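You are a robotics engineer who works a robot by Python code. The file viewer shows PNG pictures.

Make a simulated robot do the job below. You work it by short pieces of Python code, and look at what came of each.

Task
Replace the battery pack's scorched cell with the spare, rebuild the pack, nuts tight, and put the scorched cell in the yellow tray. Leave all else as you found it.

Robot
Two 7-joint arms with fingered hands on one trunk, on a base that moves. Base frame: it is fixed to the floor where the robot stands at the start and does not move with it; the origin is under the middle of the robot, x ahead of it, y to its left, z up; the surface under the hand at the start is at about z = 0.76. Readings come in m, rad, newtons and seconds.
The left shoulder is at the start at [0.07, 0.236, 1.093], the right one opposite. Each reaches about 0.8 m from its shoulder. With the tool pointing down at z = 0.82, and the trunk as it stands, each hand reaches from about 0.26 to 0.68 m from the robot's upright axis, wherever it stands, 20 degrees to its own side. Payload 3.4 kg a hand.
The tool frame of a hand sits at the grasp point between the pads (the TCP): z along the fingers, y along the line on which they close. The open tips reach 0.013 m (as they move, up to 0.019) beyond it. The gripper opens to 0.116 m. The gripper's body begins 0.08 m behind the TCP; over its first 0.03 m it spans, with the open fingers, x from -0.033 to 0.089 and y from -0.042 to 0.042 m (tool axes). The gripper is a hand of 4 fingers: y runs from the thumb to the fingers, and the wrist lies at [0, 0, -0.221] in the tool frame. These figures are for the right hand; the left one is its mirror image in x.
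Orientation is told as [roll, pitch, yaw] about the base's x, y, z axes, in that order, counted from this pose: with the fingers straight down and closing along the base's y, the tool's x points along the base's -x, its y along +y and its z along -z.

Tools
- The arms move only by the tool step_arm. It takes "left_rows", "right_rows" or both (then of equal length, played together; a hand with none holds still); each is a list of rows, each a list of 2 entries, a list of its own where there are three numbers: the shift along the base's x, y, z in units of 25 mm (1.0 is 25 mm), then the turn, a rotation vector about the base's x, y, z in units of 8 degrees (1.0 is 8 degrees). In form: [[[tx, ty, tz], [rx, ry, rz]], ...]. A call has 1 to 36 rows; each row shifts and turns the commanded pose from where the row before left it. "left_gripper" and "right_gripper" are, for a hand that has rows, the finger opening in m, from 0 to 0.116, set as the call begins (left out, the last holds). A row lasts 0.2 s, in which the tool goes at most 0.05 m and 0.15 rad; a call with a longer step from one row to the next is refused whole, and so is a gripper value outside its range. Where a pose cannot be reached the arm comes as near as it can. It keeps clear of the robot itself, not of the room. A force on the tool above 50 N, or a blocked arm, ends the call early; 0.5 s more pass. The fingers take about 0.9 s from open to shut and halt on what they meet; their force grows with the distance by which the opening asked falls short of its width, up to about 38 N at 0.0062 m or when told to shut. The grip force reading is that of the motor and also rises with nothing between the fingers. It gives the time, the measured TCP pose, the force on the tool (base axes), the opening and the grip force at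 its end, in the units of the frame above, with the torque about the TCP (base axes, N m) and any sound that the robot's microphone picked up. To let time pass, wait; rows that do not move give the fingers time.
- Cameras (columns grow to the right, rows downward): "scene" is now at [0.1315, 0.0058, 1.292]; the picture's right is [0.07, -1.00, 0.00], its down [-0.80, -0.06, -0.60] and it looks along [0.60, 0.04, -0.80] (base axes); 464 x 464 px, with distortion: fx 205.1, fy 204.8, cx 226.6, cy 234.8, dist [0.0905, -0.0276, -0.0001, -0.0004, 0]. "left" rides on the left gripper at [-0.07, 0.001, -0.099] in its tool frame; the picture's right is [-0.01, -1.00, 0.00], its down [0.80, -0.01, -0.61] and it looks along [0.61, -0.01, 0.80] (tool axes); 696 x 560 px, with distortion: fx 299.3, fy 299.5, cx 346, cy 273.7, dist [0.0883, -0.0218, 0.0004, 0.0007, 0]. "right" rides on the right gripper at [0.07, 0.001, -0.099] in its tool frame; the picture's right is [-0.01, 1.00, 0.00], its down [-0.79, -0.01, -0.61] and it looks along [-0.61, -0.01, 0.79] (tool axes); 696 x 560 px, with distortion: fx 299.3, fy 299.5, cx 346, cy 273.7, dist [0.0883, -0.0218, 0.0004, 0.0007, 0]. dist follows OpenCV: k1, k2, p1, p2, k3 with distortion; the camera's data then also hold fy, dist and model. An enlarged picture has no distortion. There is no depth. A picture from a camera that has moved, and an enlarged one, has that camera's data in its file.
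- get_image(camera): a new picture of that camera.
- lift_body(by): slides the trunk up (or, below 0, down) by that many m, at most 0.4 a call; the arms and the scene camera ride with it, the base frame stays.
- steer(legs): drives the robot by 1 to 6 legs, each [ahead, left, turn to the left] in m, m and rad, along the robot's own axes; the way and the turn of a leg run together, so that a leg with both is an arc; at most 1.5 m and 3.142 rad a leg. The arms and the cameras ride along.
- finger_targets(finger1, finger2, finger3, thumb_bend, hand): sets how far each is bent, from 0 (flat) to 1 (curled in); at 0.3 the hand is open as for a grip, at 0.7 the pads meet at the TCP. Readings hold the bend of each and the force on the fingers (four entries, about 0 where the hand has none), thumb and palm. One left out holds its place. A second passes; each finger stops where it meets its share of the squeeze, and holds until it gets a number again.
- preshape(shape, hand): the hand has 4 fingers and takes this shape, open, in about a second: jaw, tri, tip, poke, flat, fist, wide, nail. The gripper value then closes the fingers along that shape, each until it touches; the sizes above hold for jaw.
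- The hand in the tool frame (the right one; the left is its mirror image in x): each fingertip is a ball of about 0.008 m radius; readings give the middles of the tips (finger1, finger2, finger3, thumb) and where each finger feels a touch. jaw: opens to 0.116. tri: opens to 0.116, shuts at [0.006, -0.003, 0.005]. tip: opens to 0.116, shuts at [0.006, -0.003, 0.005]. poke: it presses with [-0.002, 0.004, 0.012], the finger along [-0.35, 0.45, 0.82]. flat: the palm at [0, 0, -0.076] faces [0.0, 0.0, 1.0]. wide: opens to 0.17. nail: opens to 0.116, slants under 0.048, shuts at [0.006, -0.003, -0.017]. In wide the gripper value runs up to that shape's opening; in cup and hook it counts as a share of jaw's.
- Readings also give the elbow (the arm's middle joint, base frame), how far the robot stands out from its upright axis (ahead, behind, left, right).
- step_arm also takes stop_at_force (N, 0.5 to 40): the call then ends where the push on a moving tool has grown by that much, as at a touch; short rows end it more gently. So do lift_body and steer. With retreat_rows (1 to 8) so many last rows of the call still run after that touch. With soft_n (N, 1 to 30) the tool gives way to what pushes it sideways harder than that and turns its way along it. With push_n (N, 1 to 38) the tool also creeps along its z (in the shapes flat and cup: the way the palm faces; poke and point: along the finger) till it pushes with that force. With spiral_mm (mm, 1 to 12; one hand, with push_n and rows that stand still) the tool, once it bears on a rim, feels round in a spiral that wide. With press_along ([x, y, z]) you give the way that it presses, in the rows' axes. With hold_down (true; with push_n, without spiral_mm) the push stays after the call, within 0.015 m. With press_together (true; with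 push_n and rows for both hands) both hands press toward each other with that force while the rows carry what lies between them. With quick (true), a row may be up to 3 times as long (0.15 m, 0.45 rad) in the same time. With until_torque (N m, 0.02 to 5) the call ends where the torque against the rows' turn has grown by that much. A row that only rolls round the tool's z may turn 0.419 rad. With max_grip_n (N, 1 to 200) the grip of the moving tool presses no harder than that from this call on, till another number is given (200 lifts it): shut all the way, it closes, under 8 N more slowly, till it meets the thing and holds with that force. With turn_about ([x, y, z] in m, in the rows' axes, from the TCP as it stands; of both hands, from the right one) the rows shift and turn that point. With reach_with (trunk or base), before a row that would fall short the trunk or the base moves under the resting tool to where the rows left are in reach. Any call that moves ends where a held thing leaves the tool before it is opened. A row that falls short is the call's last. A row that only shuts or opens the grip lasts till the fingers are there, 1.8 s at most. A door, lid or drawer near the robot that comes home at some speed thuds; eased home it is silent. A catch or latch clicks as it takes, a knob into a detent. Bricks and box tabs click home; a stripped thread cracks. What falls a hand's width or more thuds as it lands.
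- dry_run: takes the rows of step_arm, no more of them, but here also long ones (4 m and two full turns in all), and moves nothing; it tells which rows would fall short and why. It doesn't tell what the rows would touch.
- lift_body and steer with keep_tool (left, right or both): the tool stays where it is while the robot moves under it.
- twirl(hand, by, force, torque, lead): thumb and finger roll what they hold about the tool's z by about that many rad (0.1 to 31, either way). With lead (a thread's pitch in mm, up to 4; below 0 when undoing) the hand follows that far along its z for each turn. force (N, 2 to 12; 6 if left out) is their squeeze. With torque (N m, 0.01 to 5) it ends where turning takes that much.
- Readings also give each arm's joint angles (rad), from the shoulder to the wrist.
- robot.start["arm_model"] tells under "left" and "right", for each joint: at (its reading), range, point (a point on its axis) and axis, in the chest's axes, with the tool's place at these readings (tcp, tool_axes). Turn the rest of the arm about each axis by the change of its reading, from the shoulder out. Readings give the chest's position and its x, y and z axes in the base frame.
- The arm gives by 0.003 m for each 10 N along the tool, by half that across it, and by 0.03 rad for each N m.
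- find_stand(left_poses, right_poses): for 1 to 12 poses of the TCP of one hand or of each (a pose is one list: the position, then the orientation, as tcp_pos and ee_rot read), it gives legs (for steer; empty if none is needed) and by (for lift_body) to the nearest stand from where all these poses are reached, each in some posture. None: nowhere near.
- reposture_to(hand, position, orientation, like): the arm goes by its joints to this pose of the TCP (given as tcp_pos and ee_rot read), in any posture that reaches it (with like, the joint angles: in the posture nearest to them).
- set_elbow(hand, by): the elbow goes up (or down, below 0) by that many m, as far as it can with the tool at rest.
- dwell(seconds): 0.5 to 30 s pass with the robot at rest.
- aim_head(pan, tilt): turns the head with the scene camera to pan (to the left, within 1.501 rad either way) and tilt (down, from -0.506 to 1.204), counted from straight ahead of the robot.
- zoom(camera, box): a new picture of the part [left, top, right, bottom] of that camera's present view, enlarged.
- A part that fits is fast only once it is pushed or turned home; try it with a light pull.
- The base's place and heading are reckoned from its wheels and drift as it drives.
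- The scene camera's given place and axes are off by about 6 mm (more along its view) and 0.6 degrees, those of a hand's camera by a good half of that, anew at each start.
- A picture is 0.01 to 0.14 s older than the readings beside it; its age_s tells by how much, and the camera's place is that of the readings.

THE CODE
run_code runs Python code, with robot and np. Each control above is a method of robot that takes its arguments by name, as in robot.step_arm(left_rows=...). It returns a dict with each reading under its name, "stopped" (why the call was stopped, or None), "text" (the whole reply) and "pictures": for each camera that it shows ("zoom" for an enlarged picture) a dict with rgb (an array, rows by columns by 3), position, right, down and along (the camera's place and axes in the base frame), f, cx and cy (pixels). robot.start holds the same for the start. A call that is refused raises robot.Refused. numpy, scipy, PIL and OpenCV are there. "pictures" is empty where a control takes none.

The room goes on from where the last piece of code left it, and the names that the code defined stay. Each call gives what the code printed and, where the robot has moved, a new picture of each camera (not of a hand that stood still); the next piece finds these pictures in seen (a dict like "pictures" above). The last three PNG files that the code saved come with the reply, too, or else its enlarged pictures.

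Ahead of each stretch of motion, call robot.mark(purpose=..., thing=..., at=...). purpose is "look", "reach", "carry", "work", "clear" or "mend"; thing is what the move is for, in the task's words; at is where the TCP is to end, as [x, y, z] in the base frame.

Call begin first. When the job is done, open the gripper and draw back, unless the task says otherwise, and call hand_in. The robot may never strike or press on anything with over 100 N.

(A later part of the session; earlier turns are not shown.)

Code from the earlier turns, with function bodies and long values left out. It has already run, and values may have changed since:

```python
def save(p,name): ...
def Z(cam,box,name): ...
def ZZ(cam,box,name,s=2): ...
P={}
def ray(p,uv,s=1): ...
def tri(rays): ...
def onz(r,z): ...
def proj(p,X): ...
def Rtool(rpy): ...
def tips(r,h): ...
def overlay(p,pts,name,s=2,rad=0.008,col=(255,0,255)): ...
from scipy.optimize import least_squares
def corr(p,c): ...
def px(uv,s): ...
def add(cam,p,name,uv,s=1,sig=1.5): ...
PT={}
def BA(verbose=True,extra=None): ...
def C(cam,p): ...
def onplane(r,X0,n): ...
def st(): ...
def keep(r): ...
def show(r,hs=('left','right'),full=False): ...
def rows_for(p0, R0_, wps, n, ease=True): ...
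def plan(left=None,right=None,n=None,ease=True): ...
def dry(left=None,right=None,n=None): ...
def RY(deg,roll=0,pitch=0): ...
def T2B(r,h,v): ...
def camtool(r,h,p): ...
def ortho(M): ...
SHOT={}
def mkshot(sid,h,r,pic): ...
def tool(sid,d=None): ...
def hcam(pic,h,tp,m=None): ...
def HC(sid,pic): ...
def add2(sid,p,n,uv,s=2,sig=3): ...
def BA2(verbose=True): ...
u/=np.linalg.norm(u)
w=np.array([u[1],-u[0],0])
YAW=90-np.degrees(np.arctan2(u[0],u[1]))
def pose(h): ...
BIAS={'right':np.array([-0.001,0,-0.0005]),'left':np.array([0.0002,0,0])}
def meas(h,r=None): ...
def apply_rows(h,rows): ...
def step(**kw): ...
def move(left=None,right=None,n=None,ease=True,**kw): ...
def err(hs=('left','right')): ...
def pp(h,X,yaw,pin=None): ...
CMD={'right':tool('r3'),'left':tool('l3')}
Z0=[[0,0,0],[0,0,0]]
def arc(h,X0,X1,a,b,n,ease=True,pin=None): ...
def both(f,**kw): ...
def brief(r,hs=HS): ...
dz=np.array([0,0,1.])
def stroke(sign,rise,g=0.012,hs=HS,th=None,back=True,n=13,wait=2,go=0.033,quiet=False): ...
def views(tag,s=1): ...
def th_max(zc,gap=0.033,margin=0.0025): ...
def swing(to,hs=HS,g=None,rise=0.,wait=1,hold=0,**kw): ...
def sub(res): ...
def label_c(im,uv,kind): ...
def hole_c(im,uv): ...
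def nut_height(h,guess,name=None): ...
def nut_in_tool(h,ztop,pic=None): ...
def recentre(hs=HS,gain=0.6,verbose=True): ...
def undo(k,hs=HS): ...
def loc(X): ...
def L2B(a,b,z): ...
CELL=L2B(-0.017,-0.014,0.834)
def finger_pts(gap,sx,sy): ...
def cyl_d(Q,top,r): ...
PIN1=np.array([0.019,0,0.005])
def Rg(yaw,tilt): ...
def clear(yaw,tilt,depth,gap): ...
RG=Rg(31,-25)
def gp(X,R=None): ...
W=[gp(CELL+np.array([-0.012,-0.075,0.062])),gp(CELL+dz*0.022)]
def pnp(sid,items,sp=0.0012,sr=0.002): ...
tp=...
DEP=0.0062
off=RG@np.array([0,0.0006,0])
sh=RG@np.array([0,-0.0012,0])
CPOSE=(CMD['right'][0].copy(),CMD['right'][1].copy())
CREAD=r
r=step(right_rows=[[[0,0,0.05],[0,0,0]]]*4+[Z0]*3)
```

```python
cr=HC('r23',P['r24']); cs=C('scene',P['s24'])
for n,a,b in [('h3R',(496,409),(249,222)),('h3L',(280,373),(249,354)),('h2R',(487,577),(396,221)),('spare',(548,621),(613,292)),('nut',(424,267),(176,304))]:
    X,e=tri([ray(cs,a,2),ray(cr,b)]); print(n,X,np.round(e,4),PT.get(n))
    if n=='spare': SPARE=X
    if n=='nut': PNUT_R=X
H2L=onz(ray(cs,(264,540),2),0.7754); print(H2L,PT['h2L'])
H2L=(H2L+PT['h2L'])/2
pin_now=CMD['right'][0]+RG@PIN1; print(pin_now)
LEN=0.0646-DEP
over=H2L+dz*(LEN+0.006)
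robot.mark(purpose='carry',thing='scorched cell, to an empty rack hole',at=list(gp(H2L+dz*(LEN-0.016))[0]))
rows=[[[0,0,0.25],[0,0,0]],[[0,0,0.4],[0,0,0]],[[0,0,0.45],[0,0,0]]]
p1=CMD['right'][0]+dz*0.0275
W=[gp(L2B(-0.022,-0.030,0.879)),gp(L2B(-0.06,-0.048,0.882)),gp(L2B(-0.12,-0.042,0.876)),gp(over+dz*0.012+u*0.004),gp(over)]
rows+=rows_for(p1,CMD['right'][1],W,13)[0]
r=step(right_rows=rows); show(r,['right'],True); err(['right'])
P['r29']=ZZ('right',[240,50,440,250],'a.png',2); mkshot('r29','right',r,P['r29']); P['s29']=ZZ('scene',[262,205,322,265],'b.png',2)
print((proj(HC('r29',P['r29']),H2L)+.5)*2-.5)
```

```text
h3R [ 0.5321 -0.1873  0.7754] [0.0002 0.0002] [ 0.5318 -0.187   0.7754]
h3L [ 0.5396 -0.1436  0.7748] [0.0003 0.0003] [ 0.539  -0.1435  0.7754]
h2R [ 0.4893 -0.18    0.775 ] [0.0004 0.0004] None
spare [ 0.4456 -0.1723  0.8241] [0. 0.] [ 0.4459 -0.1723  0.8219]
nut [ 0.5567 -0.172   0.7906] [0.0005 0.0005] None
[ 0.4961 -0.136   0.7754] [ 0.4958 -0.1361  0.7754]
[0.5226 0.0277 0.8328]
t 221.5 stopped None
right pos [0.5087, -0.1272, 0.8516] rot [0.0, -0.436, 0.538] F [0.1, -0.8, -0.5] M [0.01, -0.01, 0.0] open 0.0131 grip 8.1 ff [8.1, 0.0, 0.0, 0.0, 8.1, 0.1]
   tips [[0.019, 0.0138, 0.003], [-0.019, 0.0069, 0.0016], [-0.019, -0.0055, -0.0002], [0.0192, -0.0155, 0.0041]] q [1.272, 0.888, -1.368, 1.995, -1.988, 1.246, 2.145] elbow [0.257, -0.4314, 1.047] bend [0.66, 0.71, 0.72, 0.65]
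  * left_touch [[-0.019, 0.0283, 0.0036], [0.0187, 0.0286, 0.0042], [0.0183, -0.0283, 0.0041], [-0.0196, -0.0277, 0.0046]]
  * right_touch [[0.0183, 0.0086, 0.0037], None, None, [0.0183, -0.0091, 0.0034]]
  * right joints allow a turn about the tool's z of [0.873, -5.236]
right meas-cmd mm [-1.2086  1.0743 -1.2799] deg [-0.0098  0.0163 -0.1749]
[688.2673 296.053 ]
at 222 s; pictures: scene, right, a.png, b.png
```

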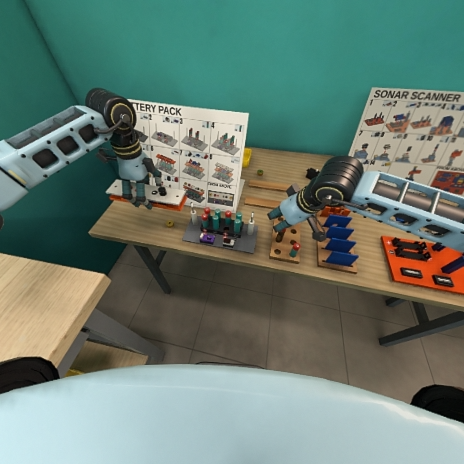

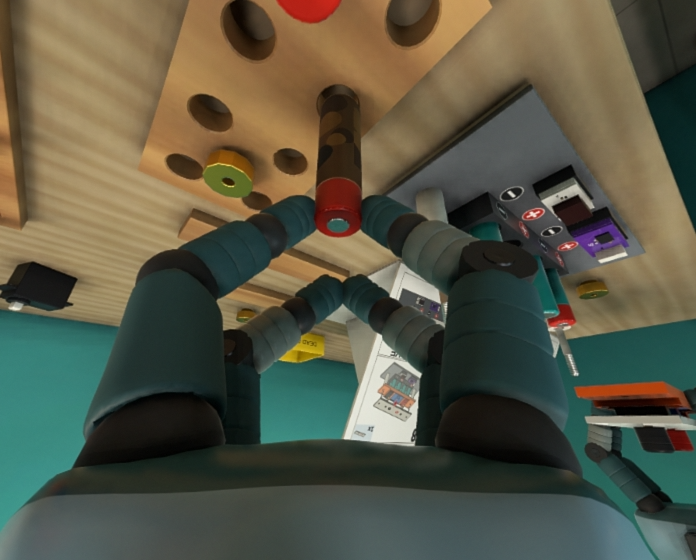

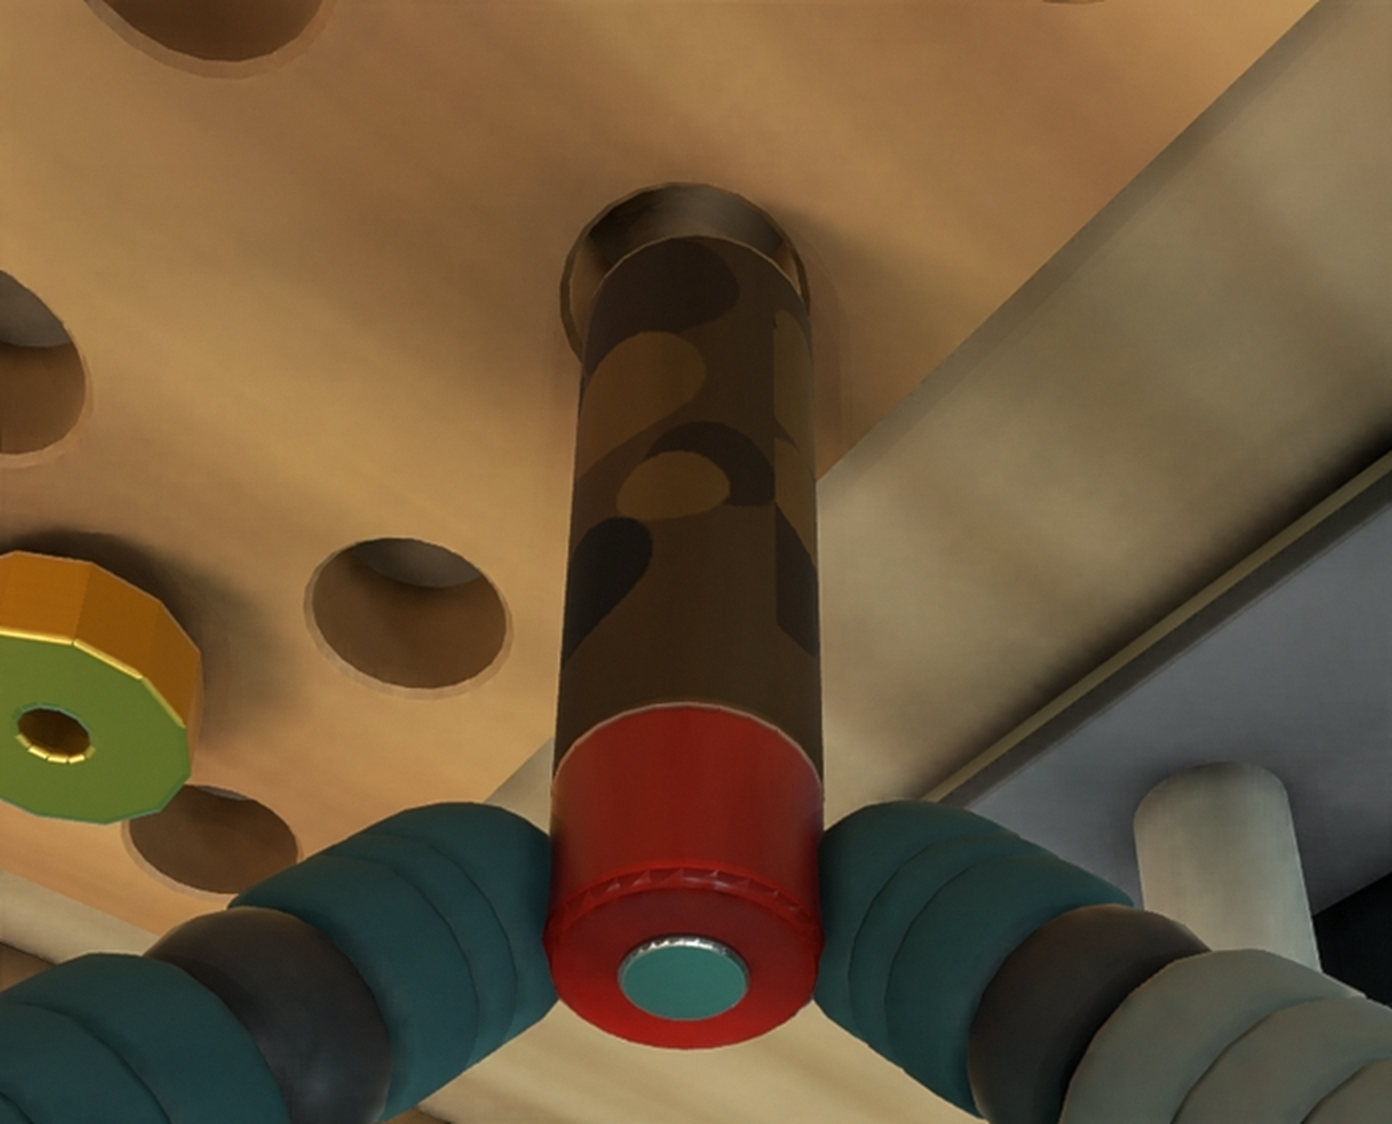

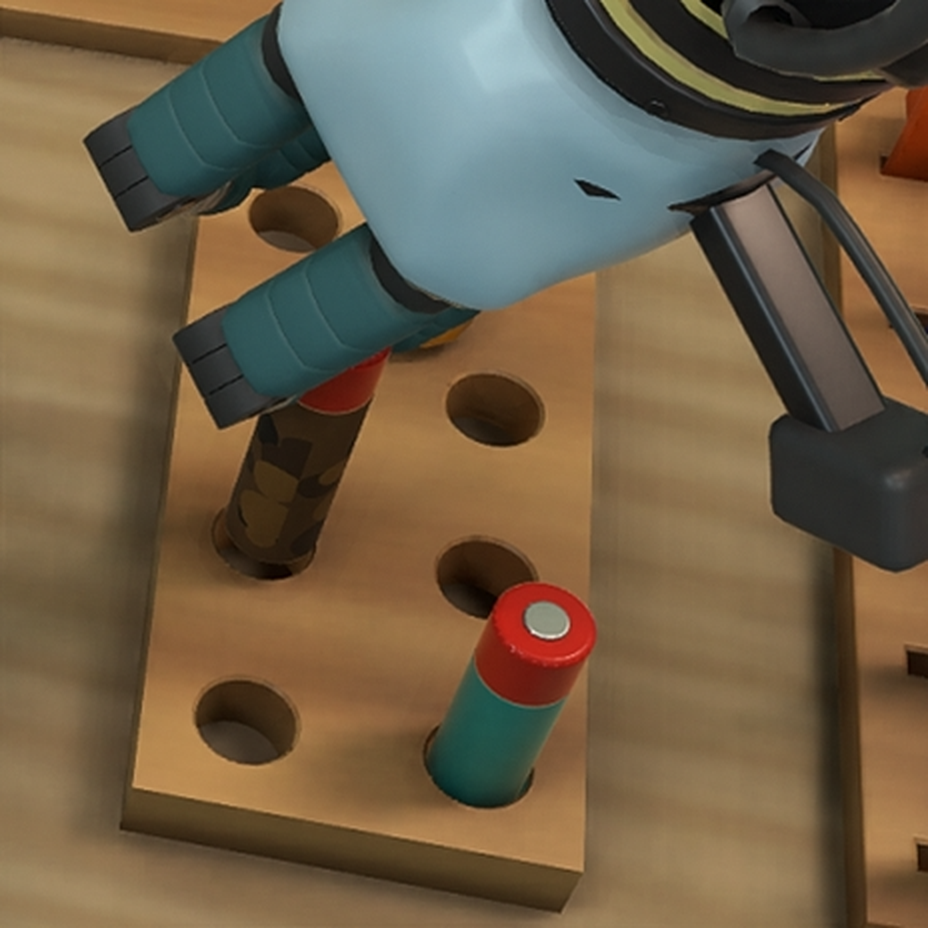

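```python
def circle_fit(c,z,rad,obsv,X0,s=2,kind='top'):
    # obsv: (centre column, extreme row) of a level circle
    a=np.radians(np.arange(0,360,4))
    def f(q):
        pts=np.array([proj(c,[q[0]+rad*np.cos(t),q[1]+rad*np.sin(t),z]) for t in a])
        return np.array([(pts[:,0].min()+pts[:,0].max())/2,pts[:,1].min() if kind=='top' else pts[:,1].max()])-px(obsv,s)
    q=least_squares(f,X0[:2],x_scale=1e-3).x
    pts=np.array([proj(c,[q[0]+rad*np.cos(t),q[1]+rad*np.sin(t),z]) for t in a])
    return np.array([*q,z]),np.ptp(pts[:,0])*s
c=HC('r29',P['r29']); tp=tool('r29'); pin=tp[0]+tp[1]@PIN1; print('pinch',pin)
hole,wd=circle_fit(c,0.7754,0.0108,(685,183),H2L); print('hole',hole,wd)
zb=pin[2]-LEN
bot,wd=circle_fit(c,zb+0.0008,0.0091,(699,237),H2L); print('bottom',bot,wd)
print('top',onz(ray(c,(683,982),2),pin[2]+DEP))
cs=C('scene',P['s29']); print('scene hole',circle_fit(cs,0.7754,0.0108,(264,580),H2L,kind='bot'),'bottom',circle_fit(cs,zb+0.0008,0.0091,(270,566),H2L,kind='bot'))
```

```text
pinch [ 0.4954 -0.1354  0.8399]
hole [ 0.4974 -0.1355  0.7754] 258.1411941198314
bottom [ 0.4953 -0.1354  0.7823] 224.59021899440165
top [ 0.4951 -0.1361  0.8461]
scene hole (array([ 0.4971, -0.1362,  0.7754]), np.float64(108.30486696994387)) bottom (array([ 0.4939, -0.1358,  0.7823]), np.float64(92.33915669587441))
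at 222 s; pictures: none, as the robot has not moved
```

```python
r=step(right_rows=[[[0.0017/0.025,-0.0004/0.025,-0.04],[0,0,0]]]+[[[0,0,-0.14],[0,0,0]]]*5+[[[0,0,-0.07],[0,0,0]]]*3,stop_at_force=2.5); show(r,['right'])
P['r30']=ZZ('right',[240,50,440,250],'a.png',1); print(meas('right')[0]+RG@PIN1)
```

```text
t 224.2 stopped stopped in row 9 (right hand): the force on the tool changed by as much as was asked; the commanded pose now lies on the row's line, as far along as the tool got
right pos [0.5101, -0.1283, 0.8307] rot [0.0, -0.435, 0.542] F [-0.1, -0.1, 0.2] M [0.03, 0.0, 0.01] open 0.0134 grip 10.4 ff [9.7, 0.0, 0.1, 0.0, 9.6, 0.0]
  * left_touch [[-0.019, 0.028, 0.0043], [0.0195, 0.0277, 0.0039], [0.0192, -0.0285, 0.0032], [-0.0195, -0.028, 0.0036]]
  * right_touch [[0.0186, 0.0099, 0.0043], None, None, [0.0192, -0.0089, 0.0034]]
  * right joints allow a turn about the tool's z of [0.873, -5.236]
  * stopped in row 9 (right hand) the force on the tool changed by as much as was asked; the commanded pose now lies on the row's line, as far along as the tool got
[ 0.4962 -0.1361  0.8176]
at 224 s; pictures: scene, right, a.png
```

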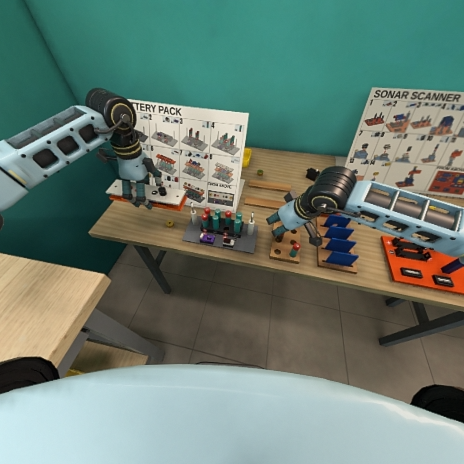

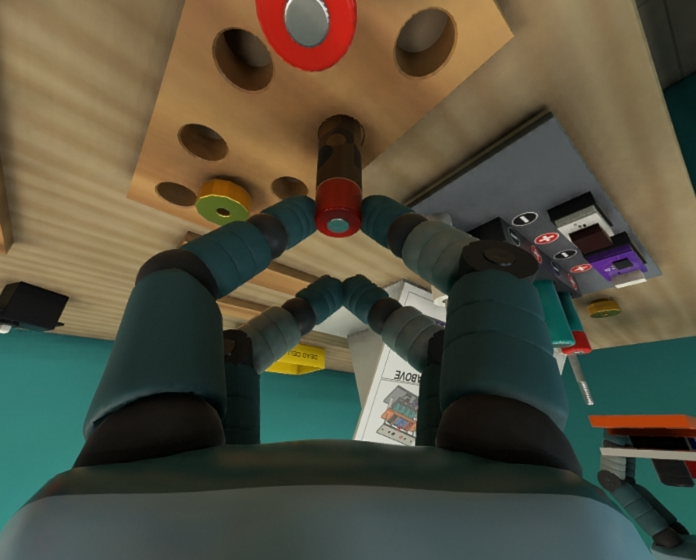

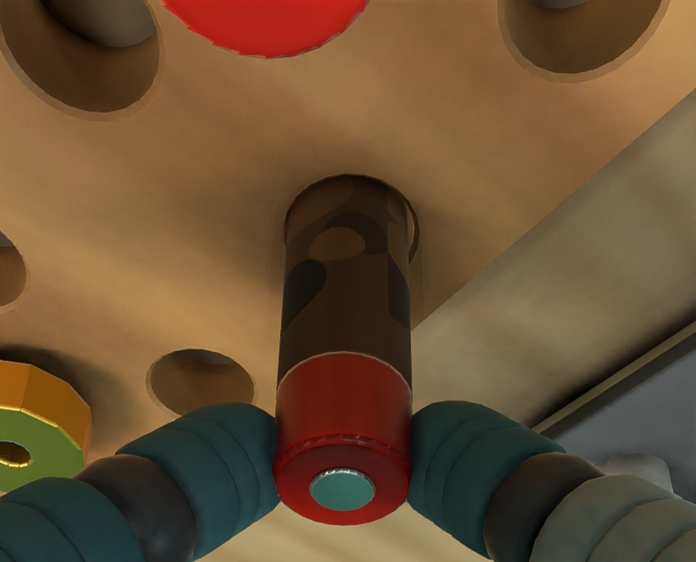

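```python
SCOR=meas('right')[0]+RG@PIN1+dz*DEP
robot.mark(purpose='clear',thing='scorched cell',at=list(CMD['right'][0]+dz*0.02))
r=step(right_rows=[Z0,Z0,[[0,0,0.3],[0,0,0]],[[0,0,0.45],[0,0,0]]],right_gripper=0.027); brief(r,['right'])
robot.mark(purpose='reach',thing='spare cell',at=list(gp(SPARE-dz*DEP)[0]))
mid=(SCOR+SPARE)/2
r=move(right=[gp(mid+dz*0.022),gp(SPARE+dz*0.013)],n=6); show(r,['right']); err(['right'])
P['r31']=ZZ('right',[230,90,460,280],'a.png',2); mkshot('r31','right',r,P['r31'])
print((proj(HC('r31',P['r31']),SPARE)+.5)*2-.5)
```

```text
t 226.2 None | r F[-0.8, -0.4, 0.2] M[-0.01, -0.01, -0.04] ff[0.0, 0.0, 0.1, 0.0] o0.0272 z0.85
t 227.8 stopped None
right pos [0.46, -0.1636, 0.8512] rot [0.0, -0.437, 0.541] F [0.3, -0.2, -0.2] M [-0.01, 0.02, -0.01] open 0.0272 grip 0.0 ff [0.0, 0.0, 0.0, 0.0, 0.0, 0.1]
  * left_touch [[-0.0192, 0.0283, 0.0039], [0.0188, 0.0285, 0.0044], [0.0193, -0.0283, 0.0047], [-0.0191, -0.0283, 0.0042]]
  * right joints allow a turn about the tool's z of [0.873, -5.236]
right meas-cmd mm [0.4556 0.9563 1.0423] deg [ 0.0197 -0.0328 -0.003 ]
[669.5925 543.4638]
at 228 s; pictures: scene, right, a.png
```

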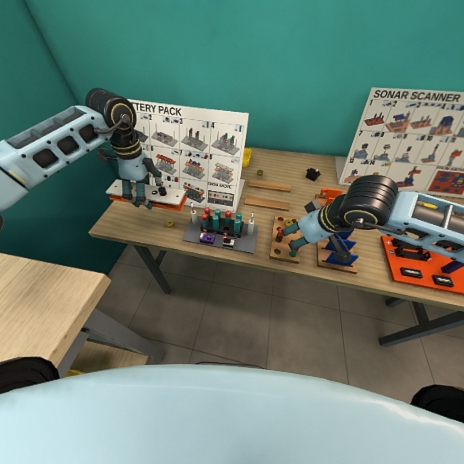

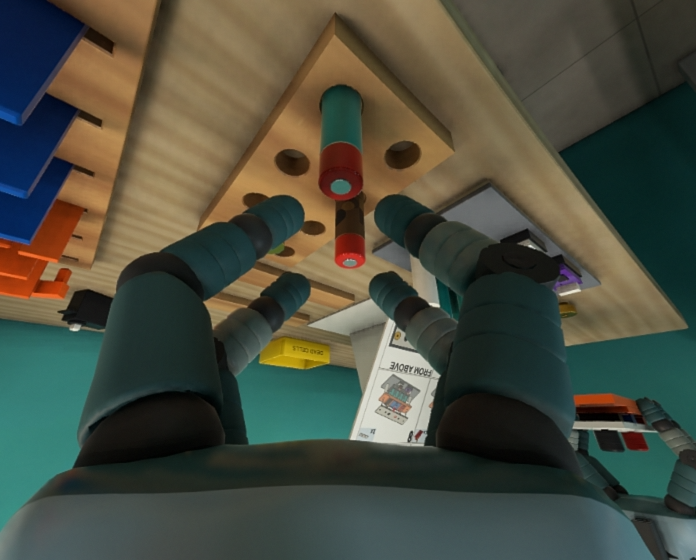

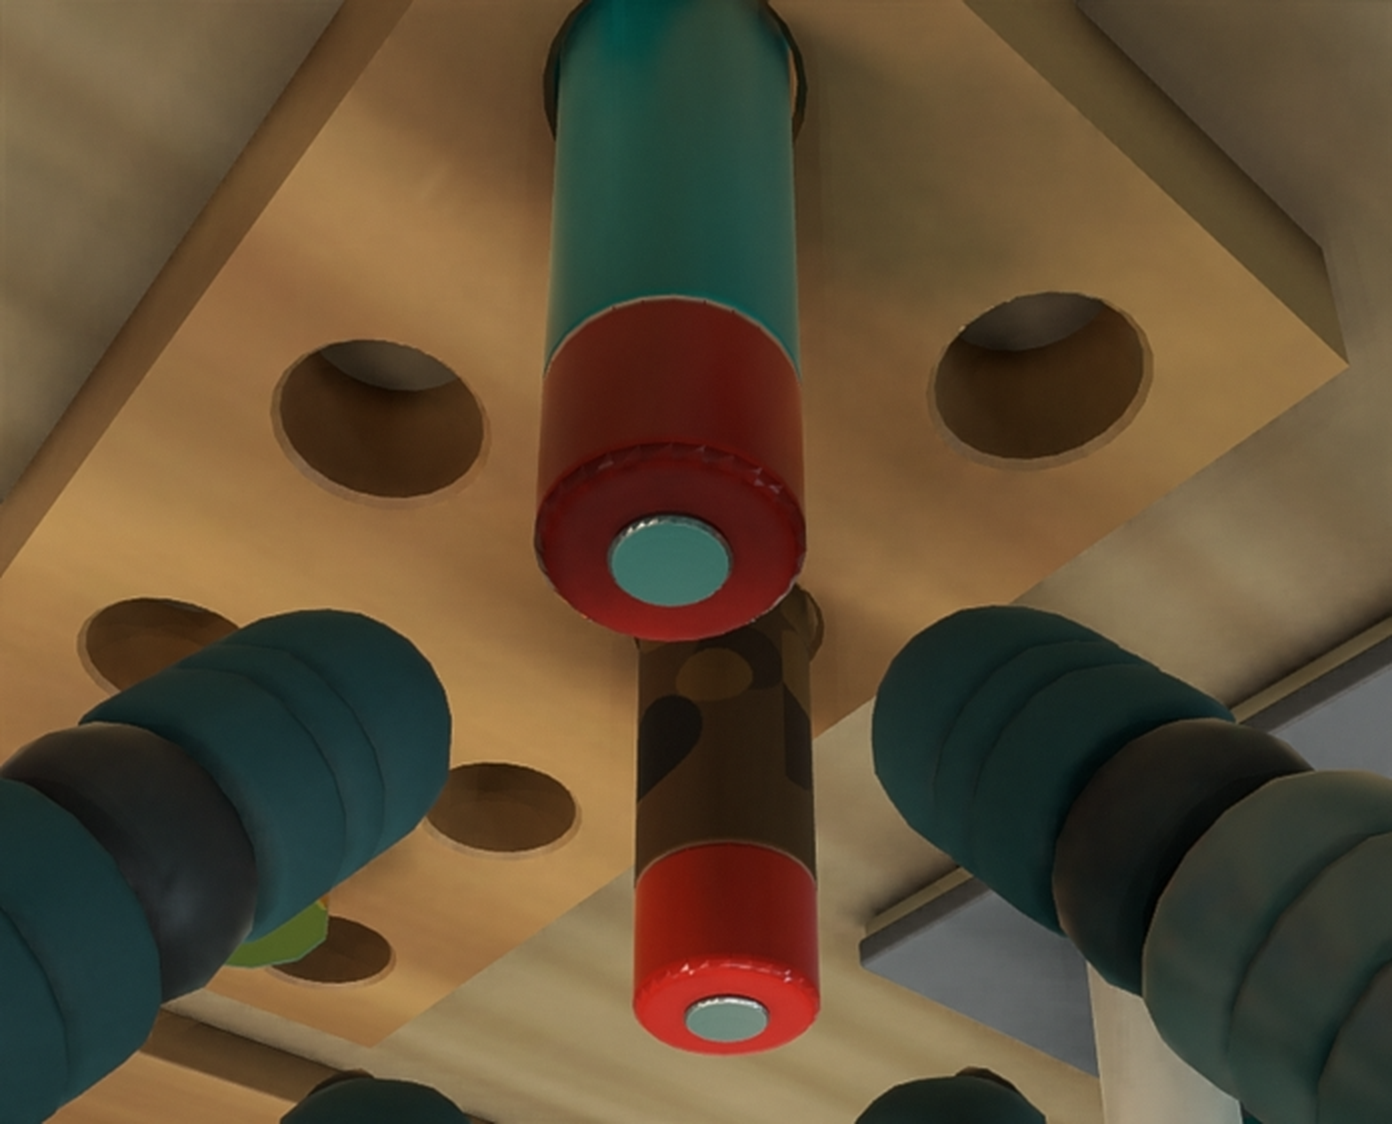

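```python
SPARE[2]=0.8243
tp=pnp('r31',[(P['r31'],SPARE,(670,565),2,2),(P['r31'],np.array([0.4891,-0.1798,0.7754]),(381,422),2,5),(P['r31'],PT['h1L'],(1040,382),2,5),(P['r31'],PT['h3L'],(503,811),2,5),(P['r31'],PT['rackFL'],(1349,368),2,5)])
print('true-cmd',(tp[0]-CMD['right'][0])*1000)
CMD['right']=(tp[0],CMD['right'][1])
r=move(right=[gp(SPARE-dz*DEP)],n=4); brief(r,['right'])
p=ZZ('right',[230,110,460,300],'a.png',1)
r=step(right_rows=[Z0]*6,right_gripper=0.008); show(r,['right'],True)
P['r32']=ZZ('right',[230,110,460,300],'b.png',1)
```

```text
pnp d [-0.7785 -0.4795 -0.739 ] [ 0.0156 -0.0488  0.0079] res [-0.  -0.6 -0.2  1.4  0.2  0.7 -0.3  0.   0.2 -0.3]
true-cmd [ 0.2138 -0.4615  0.6942]
t 229.6 None | r F[-0.4, 0.6, -0.3] M[-0.03, -0.02, 0.0] ff[0.1, 0.0, 0.0, 0.0] o0.0272 z0.83
t 231.7 stopped None
right pos [0.4587, -0.1618, 0.8297] rot [0.0, -0.436, 0.54] F [-1.0, 0.5, -0.1] M [0.04, -0.02, -0.03] open 0.0143 grip 38.2 ff [35.6, 0.1, 0.0, 0.0, 34.6, 0.0]
   tips [[0.0189, 0.0143, 0.0033], [-0.0195, 0.0054, 0.0002], [-0.019, -0.0038, -0.0001], [0.0188, -0.0121, 0.0035]] q [1.171, 1.096, -1.367, 2.199, -2.047, 1.182, 2.166] elbow [0.2092, -0.4643, 1.0431] bend [0.66, 0.72, 0.73, 0.65]
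  * left_mean force [0.15, 0.0, -2.59]
  * left_touch [[-0.0191, 0.0284, 0.0042], [0.0191, 0.0282, 0.0043], [0.0188, -0.0278, 0.0042], [-0.0184, -0.0273, 0.0048]]
  * right_mean force [-0.03, 0.43, -0.07]
  * right_touch [[0.0186, 0.0098, 0.004], None, None, [0.0196, -0.008, 0.0037]]
  * right joints allow a turn about the tool's z of [0.873, -5.236]
at 232 s; pictures: scene, right, a.png, b.png
```

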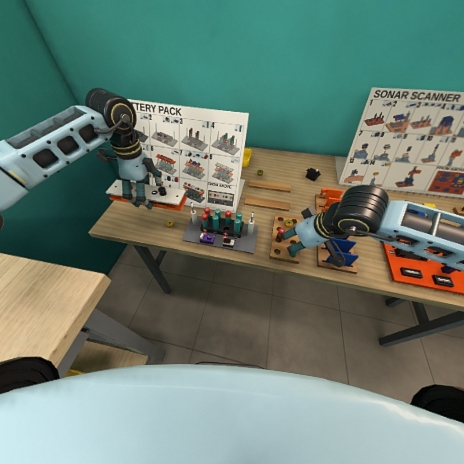

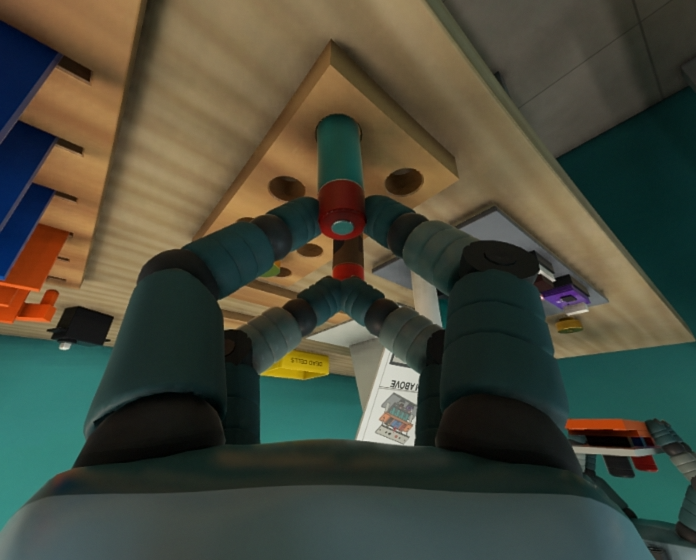

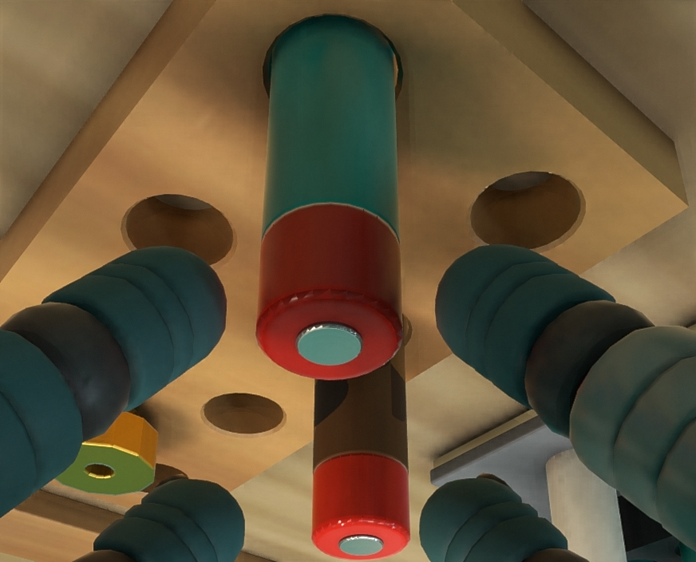

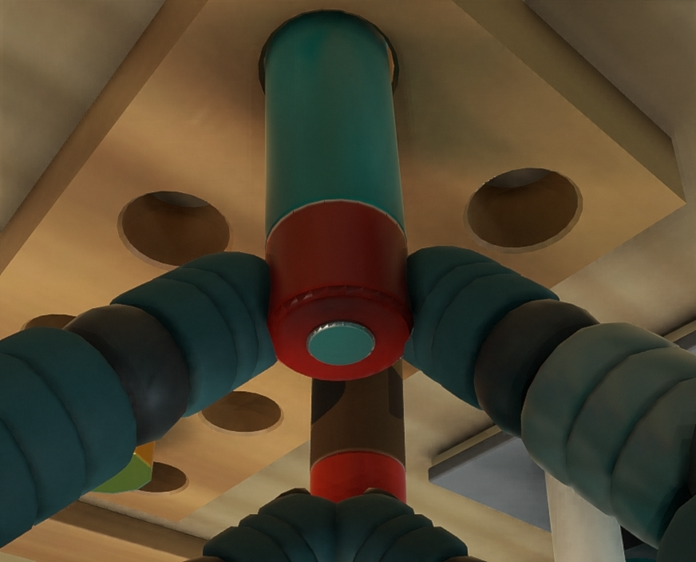

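```python
SOCK=CELL.copy(); SOCK[2]=0.787
over=SOCK+dz*(LEN+0.006)
robot.mark(purpose='carry',thing='spare cell, into the empty socket',at=list(gp(CELL-dz*DEP)[0]))
rows=[[[0,0,0.2],[0,0,0]],[[0,0,0.35],[0,0,0]],[[0,0,0.45],[0,0,0]]]
p1=CMD['right'][0]+dz*0.025
W=[gp(np.array([0.450,-0.150,0.868])),gp(L2B(-0.12,-0.052,0.882)),gp(L2B(-0.06,-0.048,0.882)),gp(L2B(-0.024,-0.030,0.877)),gp(over+dz*0.010-w*0.002),gp(over)]
rows+=rows_for(p1,CMD['right'][1],W,16)[0]
r=step(right_rows=rows,max_grip_n=16); show(r,['right'],True); err(['right'])
P['r33']=ZZ('right',[240,50,440,250],'a.png',2); mkshot('r33','right',r,P['r33']); P['s33']=ZZ('scene',[200,200,252,252],'b.png',2)
print((proj(HC('r33',P['r33']),SOCK)+.5)*2-.5)
```

```text
t 236.7 stopped None
right pos [0.5363, 0.0366, 0.8635] rot [-0.002, -0.437, 0.542] F [0.5, 0.1, -0.7] M [0.01, 0.04, 0.0] open 0.0127 grip 16.1 ff [14.9, 0.0, 0.0, 0.0, 14.4, 0.0]
   tips [[0.0189, 0.0143, 0.0033], [-0.0185, 0.006, 0.0012], [-0.0183, -0.005, 0.0015], [0.0186, -0.0131, 0.0041]] q [1.354, 0.309, -1.415, 1.599, -2.07, 1.337, 2.316] elbow [0.3309, -0.2903, 1.0455] bend [0.66, 0.72, 0.72, 0.65]
  * left_touch [[-0.0193, 0.0288, 0.0037], [0.0192, 0.0275, 0.0041], [0.0193, -0.0283, 0.0038], [-0.0191, -0.0276, 0.0053]]
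  * right_touch [[0.0194, 0.0091, 0.0045], None, None, [0.0197, -0.0095, 0.0042]]
  * right joints allow a turn about the tool's z of [1.222, -5.411]
right meas-cmd mm [ 0.088   0.6408 -0.9613] deg [-0.0693 -0.0863  0.0058]
[691.3466 288.3052]
at 237 s; pictures: scene, right, a.png, b.png
```

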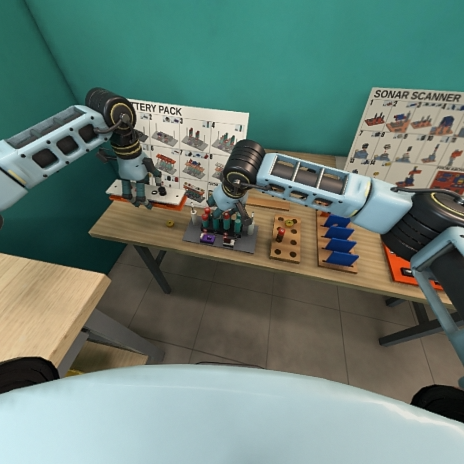

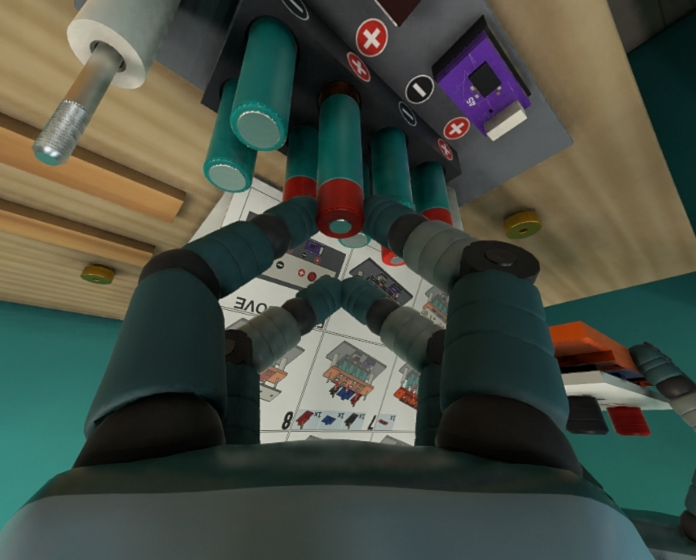

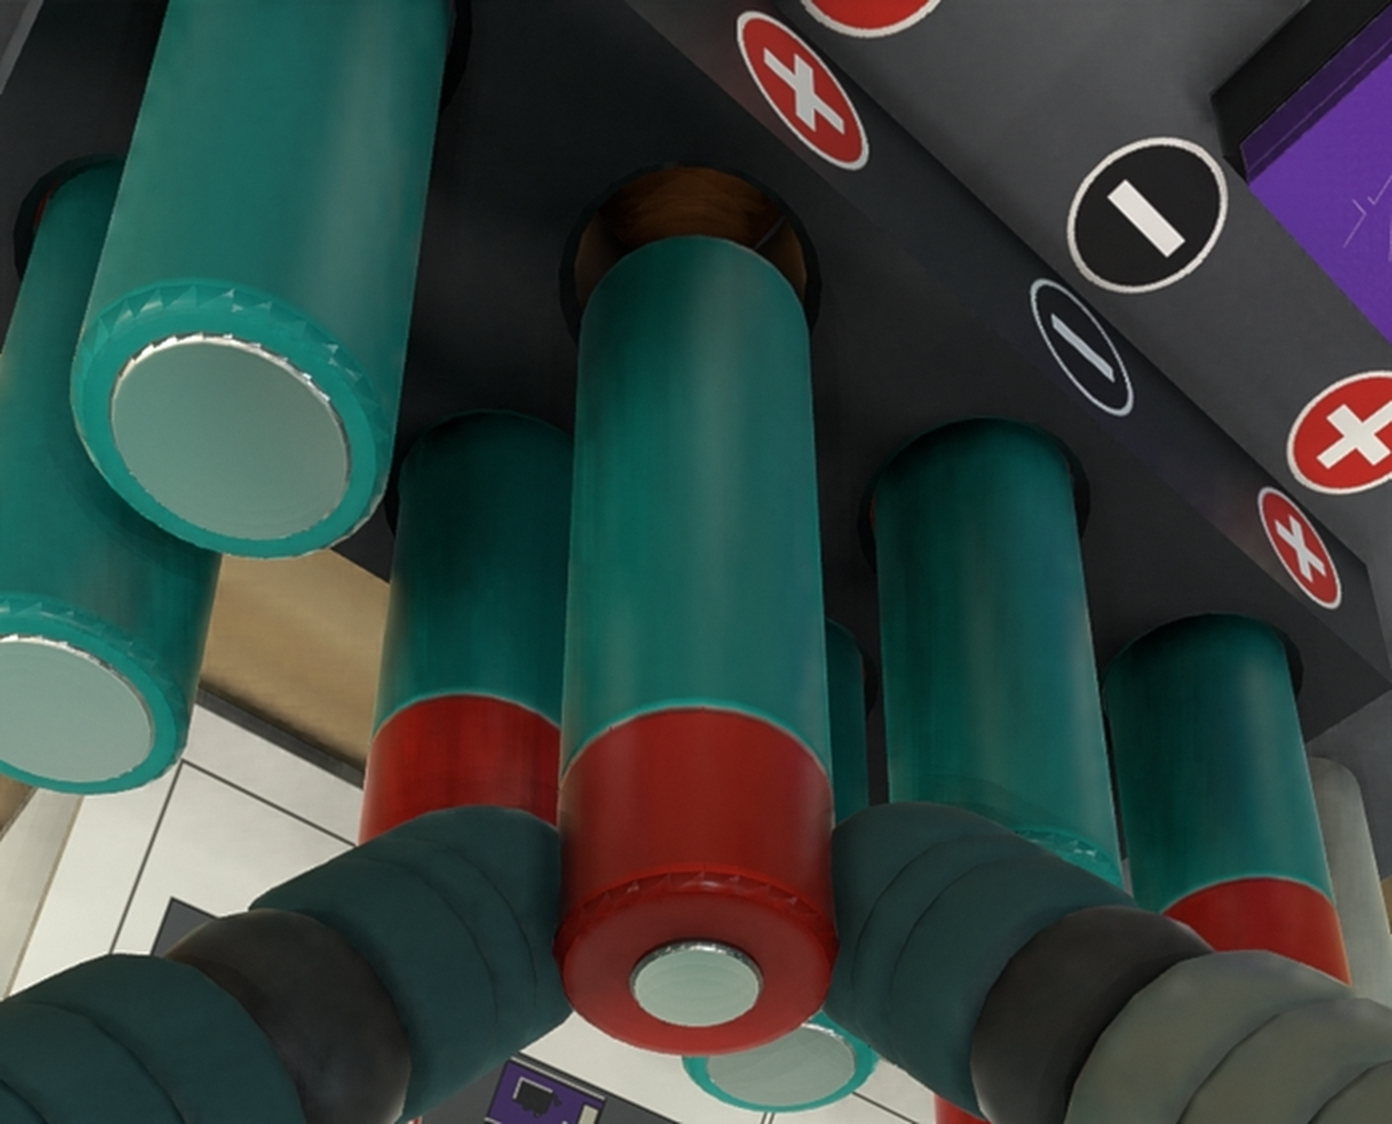

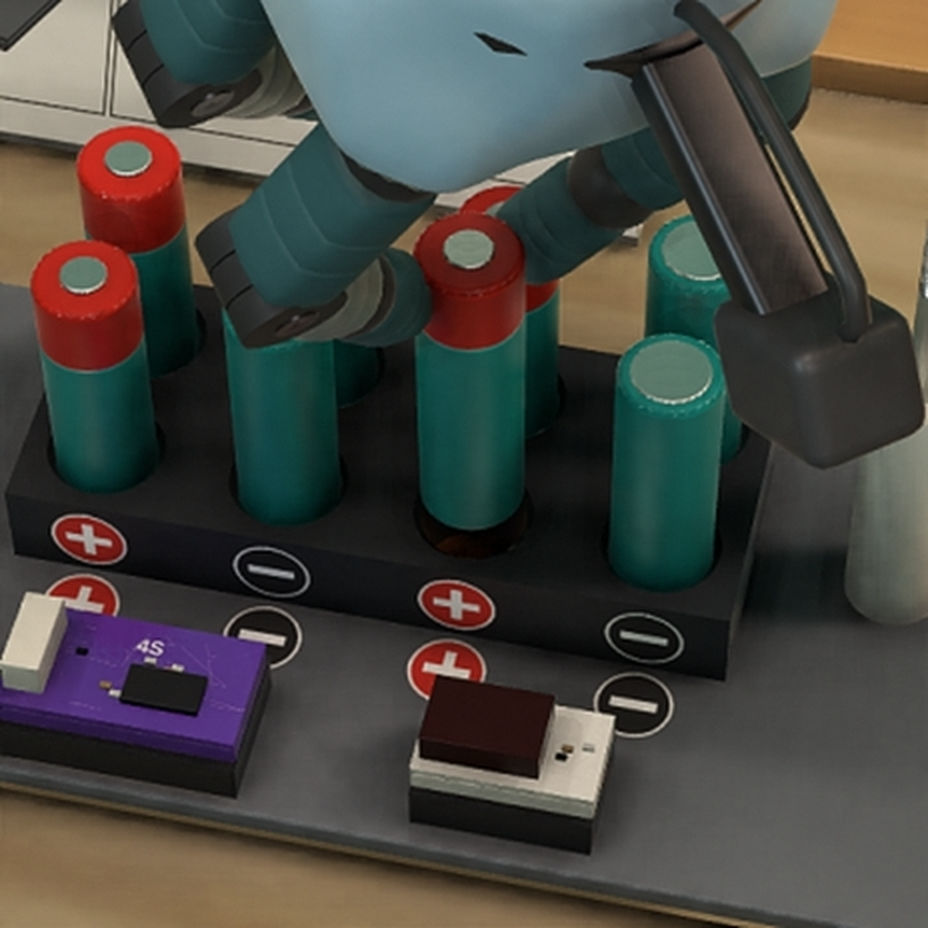

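```python
c=HC('r33',P['r33']); tp=tool('r33'); pin=tp[0]+tp[1]@PIN1; print('pinch',pin)
hole,wd=circle_fit(c,0.787,0.011,(690,163),SOCK); print('hole',hole,wd)
zb=pin[2]-LEN
bot,wd=circle_fit(c,zb+0.0008,0.0091,(695,236),SOCK); print('bottom',bot,wd)
cs=C('scene',P['s33']); h2=circle_fit(cs,0.787,0.011,(473,560),SOCK,kind='bot'); b2=circle_fit(cs,zb+0.0008,0.0091,(472,530),SOCK,kind='bot'); print(h2,b2)
d=((hole-bot)+(h2[0]-b2[0]))/2; d[2]=0; print('shift',d*1000)
if np.linalg.norm(d)<0.002:
    r=step(right_rows=[[list((d-dz*0.001)/0.025),[0,0,0]]]+[[[0,0,-0.15],[0,0,0]]]*5+[[[0,0,-0.07],[0,0,0]]]*4,stop_at_force=5); show(r,['right'])
    print(meas('right')[0]+RG@PIN1, 'first grip z',CREAD['right_tcp_pos'])
    P['r34']=ZZ('right',[230,110,460,300],'a.png',1); P['s34']=ZZ('scene',[200,200,252,252],'b.png',2)
```

```text
pinch [0.5229 0.0293 0.8506]
hole [0.5231 0.0285 0.787 ] 266.72902408674395
bottom [0.5229 0.029  0.793 ] 224.70820147611937
(array([0.5228, 0.0279, 0.787 ]), np.float64(123.14064868833088)) (array([0.523 , 0.0281, 0.793 ]), np.float64(102.61524761342622))
shift [ 0.0403 -0.298   0.    ]
t 239.5 stopped stopped in row 10 (right hand): the force on the tool changed by as much as was asked; the commanded pose now lies on the row's line, as far along as the tool got
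right pos [0.5371, 0.0359, 0.8386] rot [-0.001, -0.434, 0.542] F [0.0, 0.9, 1.5] M [0.02, 0.0, 0.03] open 0.0127 grip 16.5 ff [15.8, 0.0, 0.1, 0.1, 15.0, 0.0]
  * left_touch [[-0.0189, 0.0276, 0.0038], [0.02, 0.0276, 0.004], [0.0194, -0.0281, 0.0035], [-0.0199, -0.0281, 0.0048]]
  * right_touch [[0.0191, 0.0087, 0.0044], None, None, [0.0203, -0.0091, 0.0041]]
  * right joints allow a turn about the tool's z of [1.222, -5.411]
  * stopped in row 10 (right hand) the force on the tool changed by as much as was asked; the commanded pose now lies on the row's line, as far along as the tool got
[0.5232 0.0281 0.8255] first grip z [0.5365, 0.036, 0.8415]
at 240 s; pictures: scene, right, a.png, b.png
```

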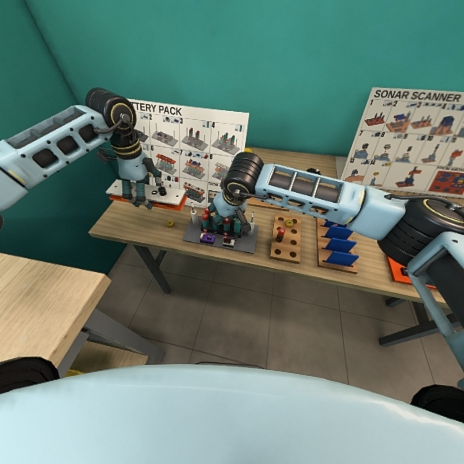

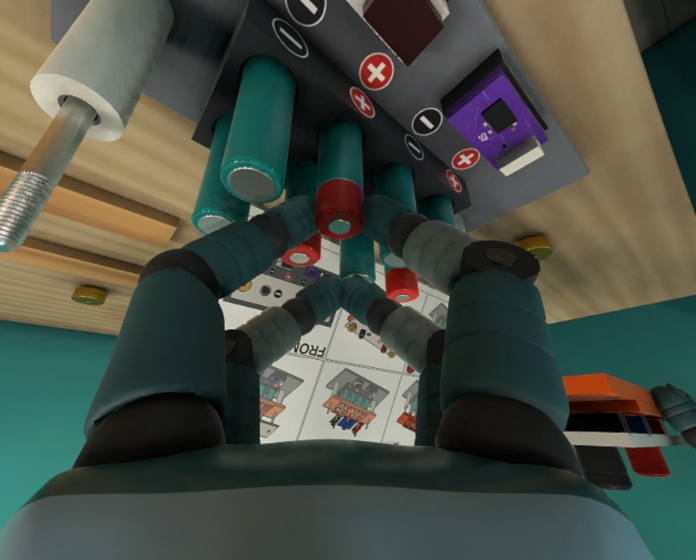

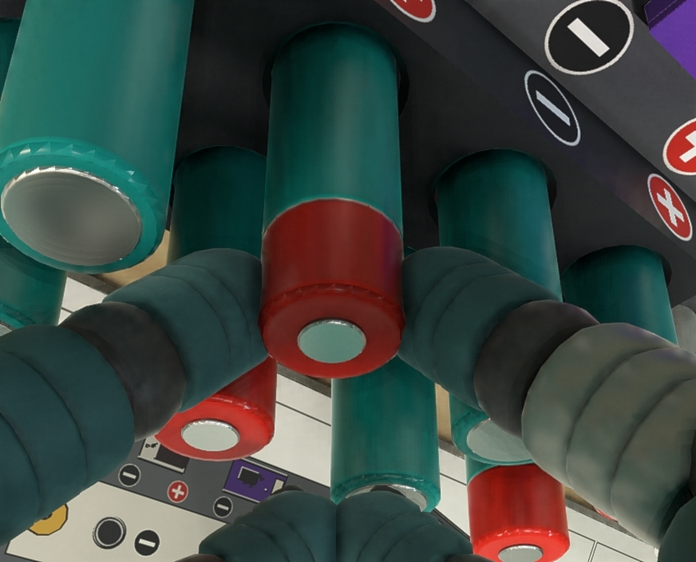

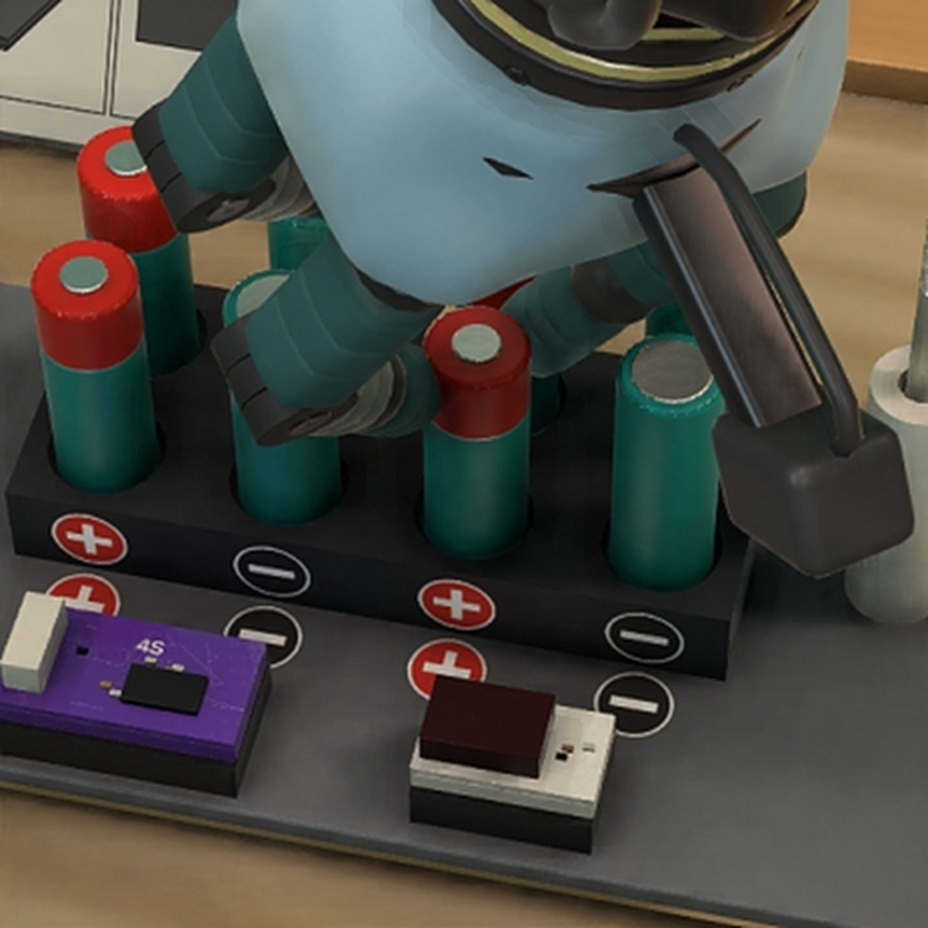

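```python
RW=SHOT['r23']['p1']+BIAS['right']
robot.mark(purpose='clear',thing='spare cell',at=list(RW))
rows=[Z0,Z0,Z0,[[0,0,0.25],[0,0,0]],[[0,0,0.45],[0,0,0]]]
p1=CMD['right'][0]+dz*0.0175
W=[(p1+np.array([-0.002,-0.01,0.03]),RG),(np.array([0.535,-0.07,0.905]),Rg(52,-15)),(RW,RY(YAW))]
rows+=rows_for(p1,CMD['right'][1],W,13)[0]
r=step(right_rows=rows,right_gripper=0.0235,max_grip_n=200); show(r,['right'],True); err(['right'])
P['s35']=ZZ('scene',[185,190,257,262],'a.png',2); P['r35']=ZZ('right',[320,280,460,445],'b.png',2); mkshot('r35','right',r,P['r35'])
```

```text
t 244.4 stopped None
right pos [0.5339, -0.187, 0.8861] rot [0.001, -0.004, 1.406] F [0.5, 0.4, 0.3] M [0.0, 0.03, 0.03] open 0.0245 grip 0.1 ff [0.0, 0.0, 0.0, 0.1, 0.1, 0.0]
   tips [[0.0186, 0.0202, 0.0047], [-0.0184, 0.0196, 0.0051], [-0.0186, -0.0206, 0.0051], [0.0182, -0.0207, 0.0039]] q [1.447, 0.675, -1.363, 1.494, -1.677, 1.689, 0.967] elbow [0.2985, -0.3821, 1.0769] bend [0.62, 0.62, 0.62, 0.61]
  * left_touch [[-0.0186, 0.0283, 0.0032], [0.0189, 0.0282, 0.0034], [0.0185, -0.0284, 0.0043], [-0.0192, -0.0283, 0.0045]]
  * right joints allow a turn about the tool's z of [2.094, -3.84]
right meas-cmd mm [-1.6  0.4  1.4] deg [0.2355 0.0187 0.098 ]
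at 244 s; pictures: scene, right, a.png, b.png
```

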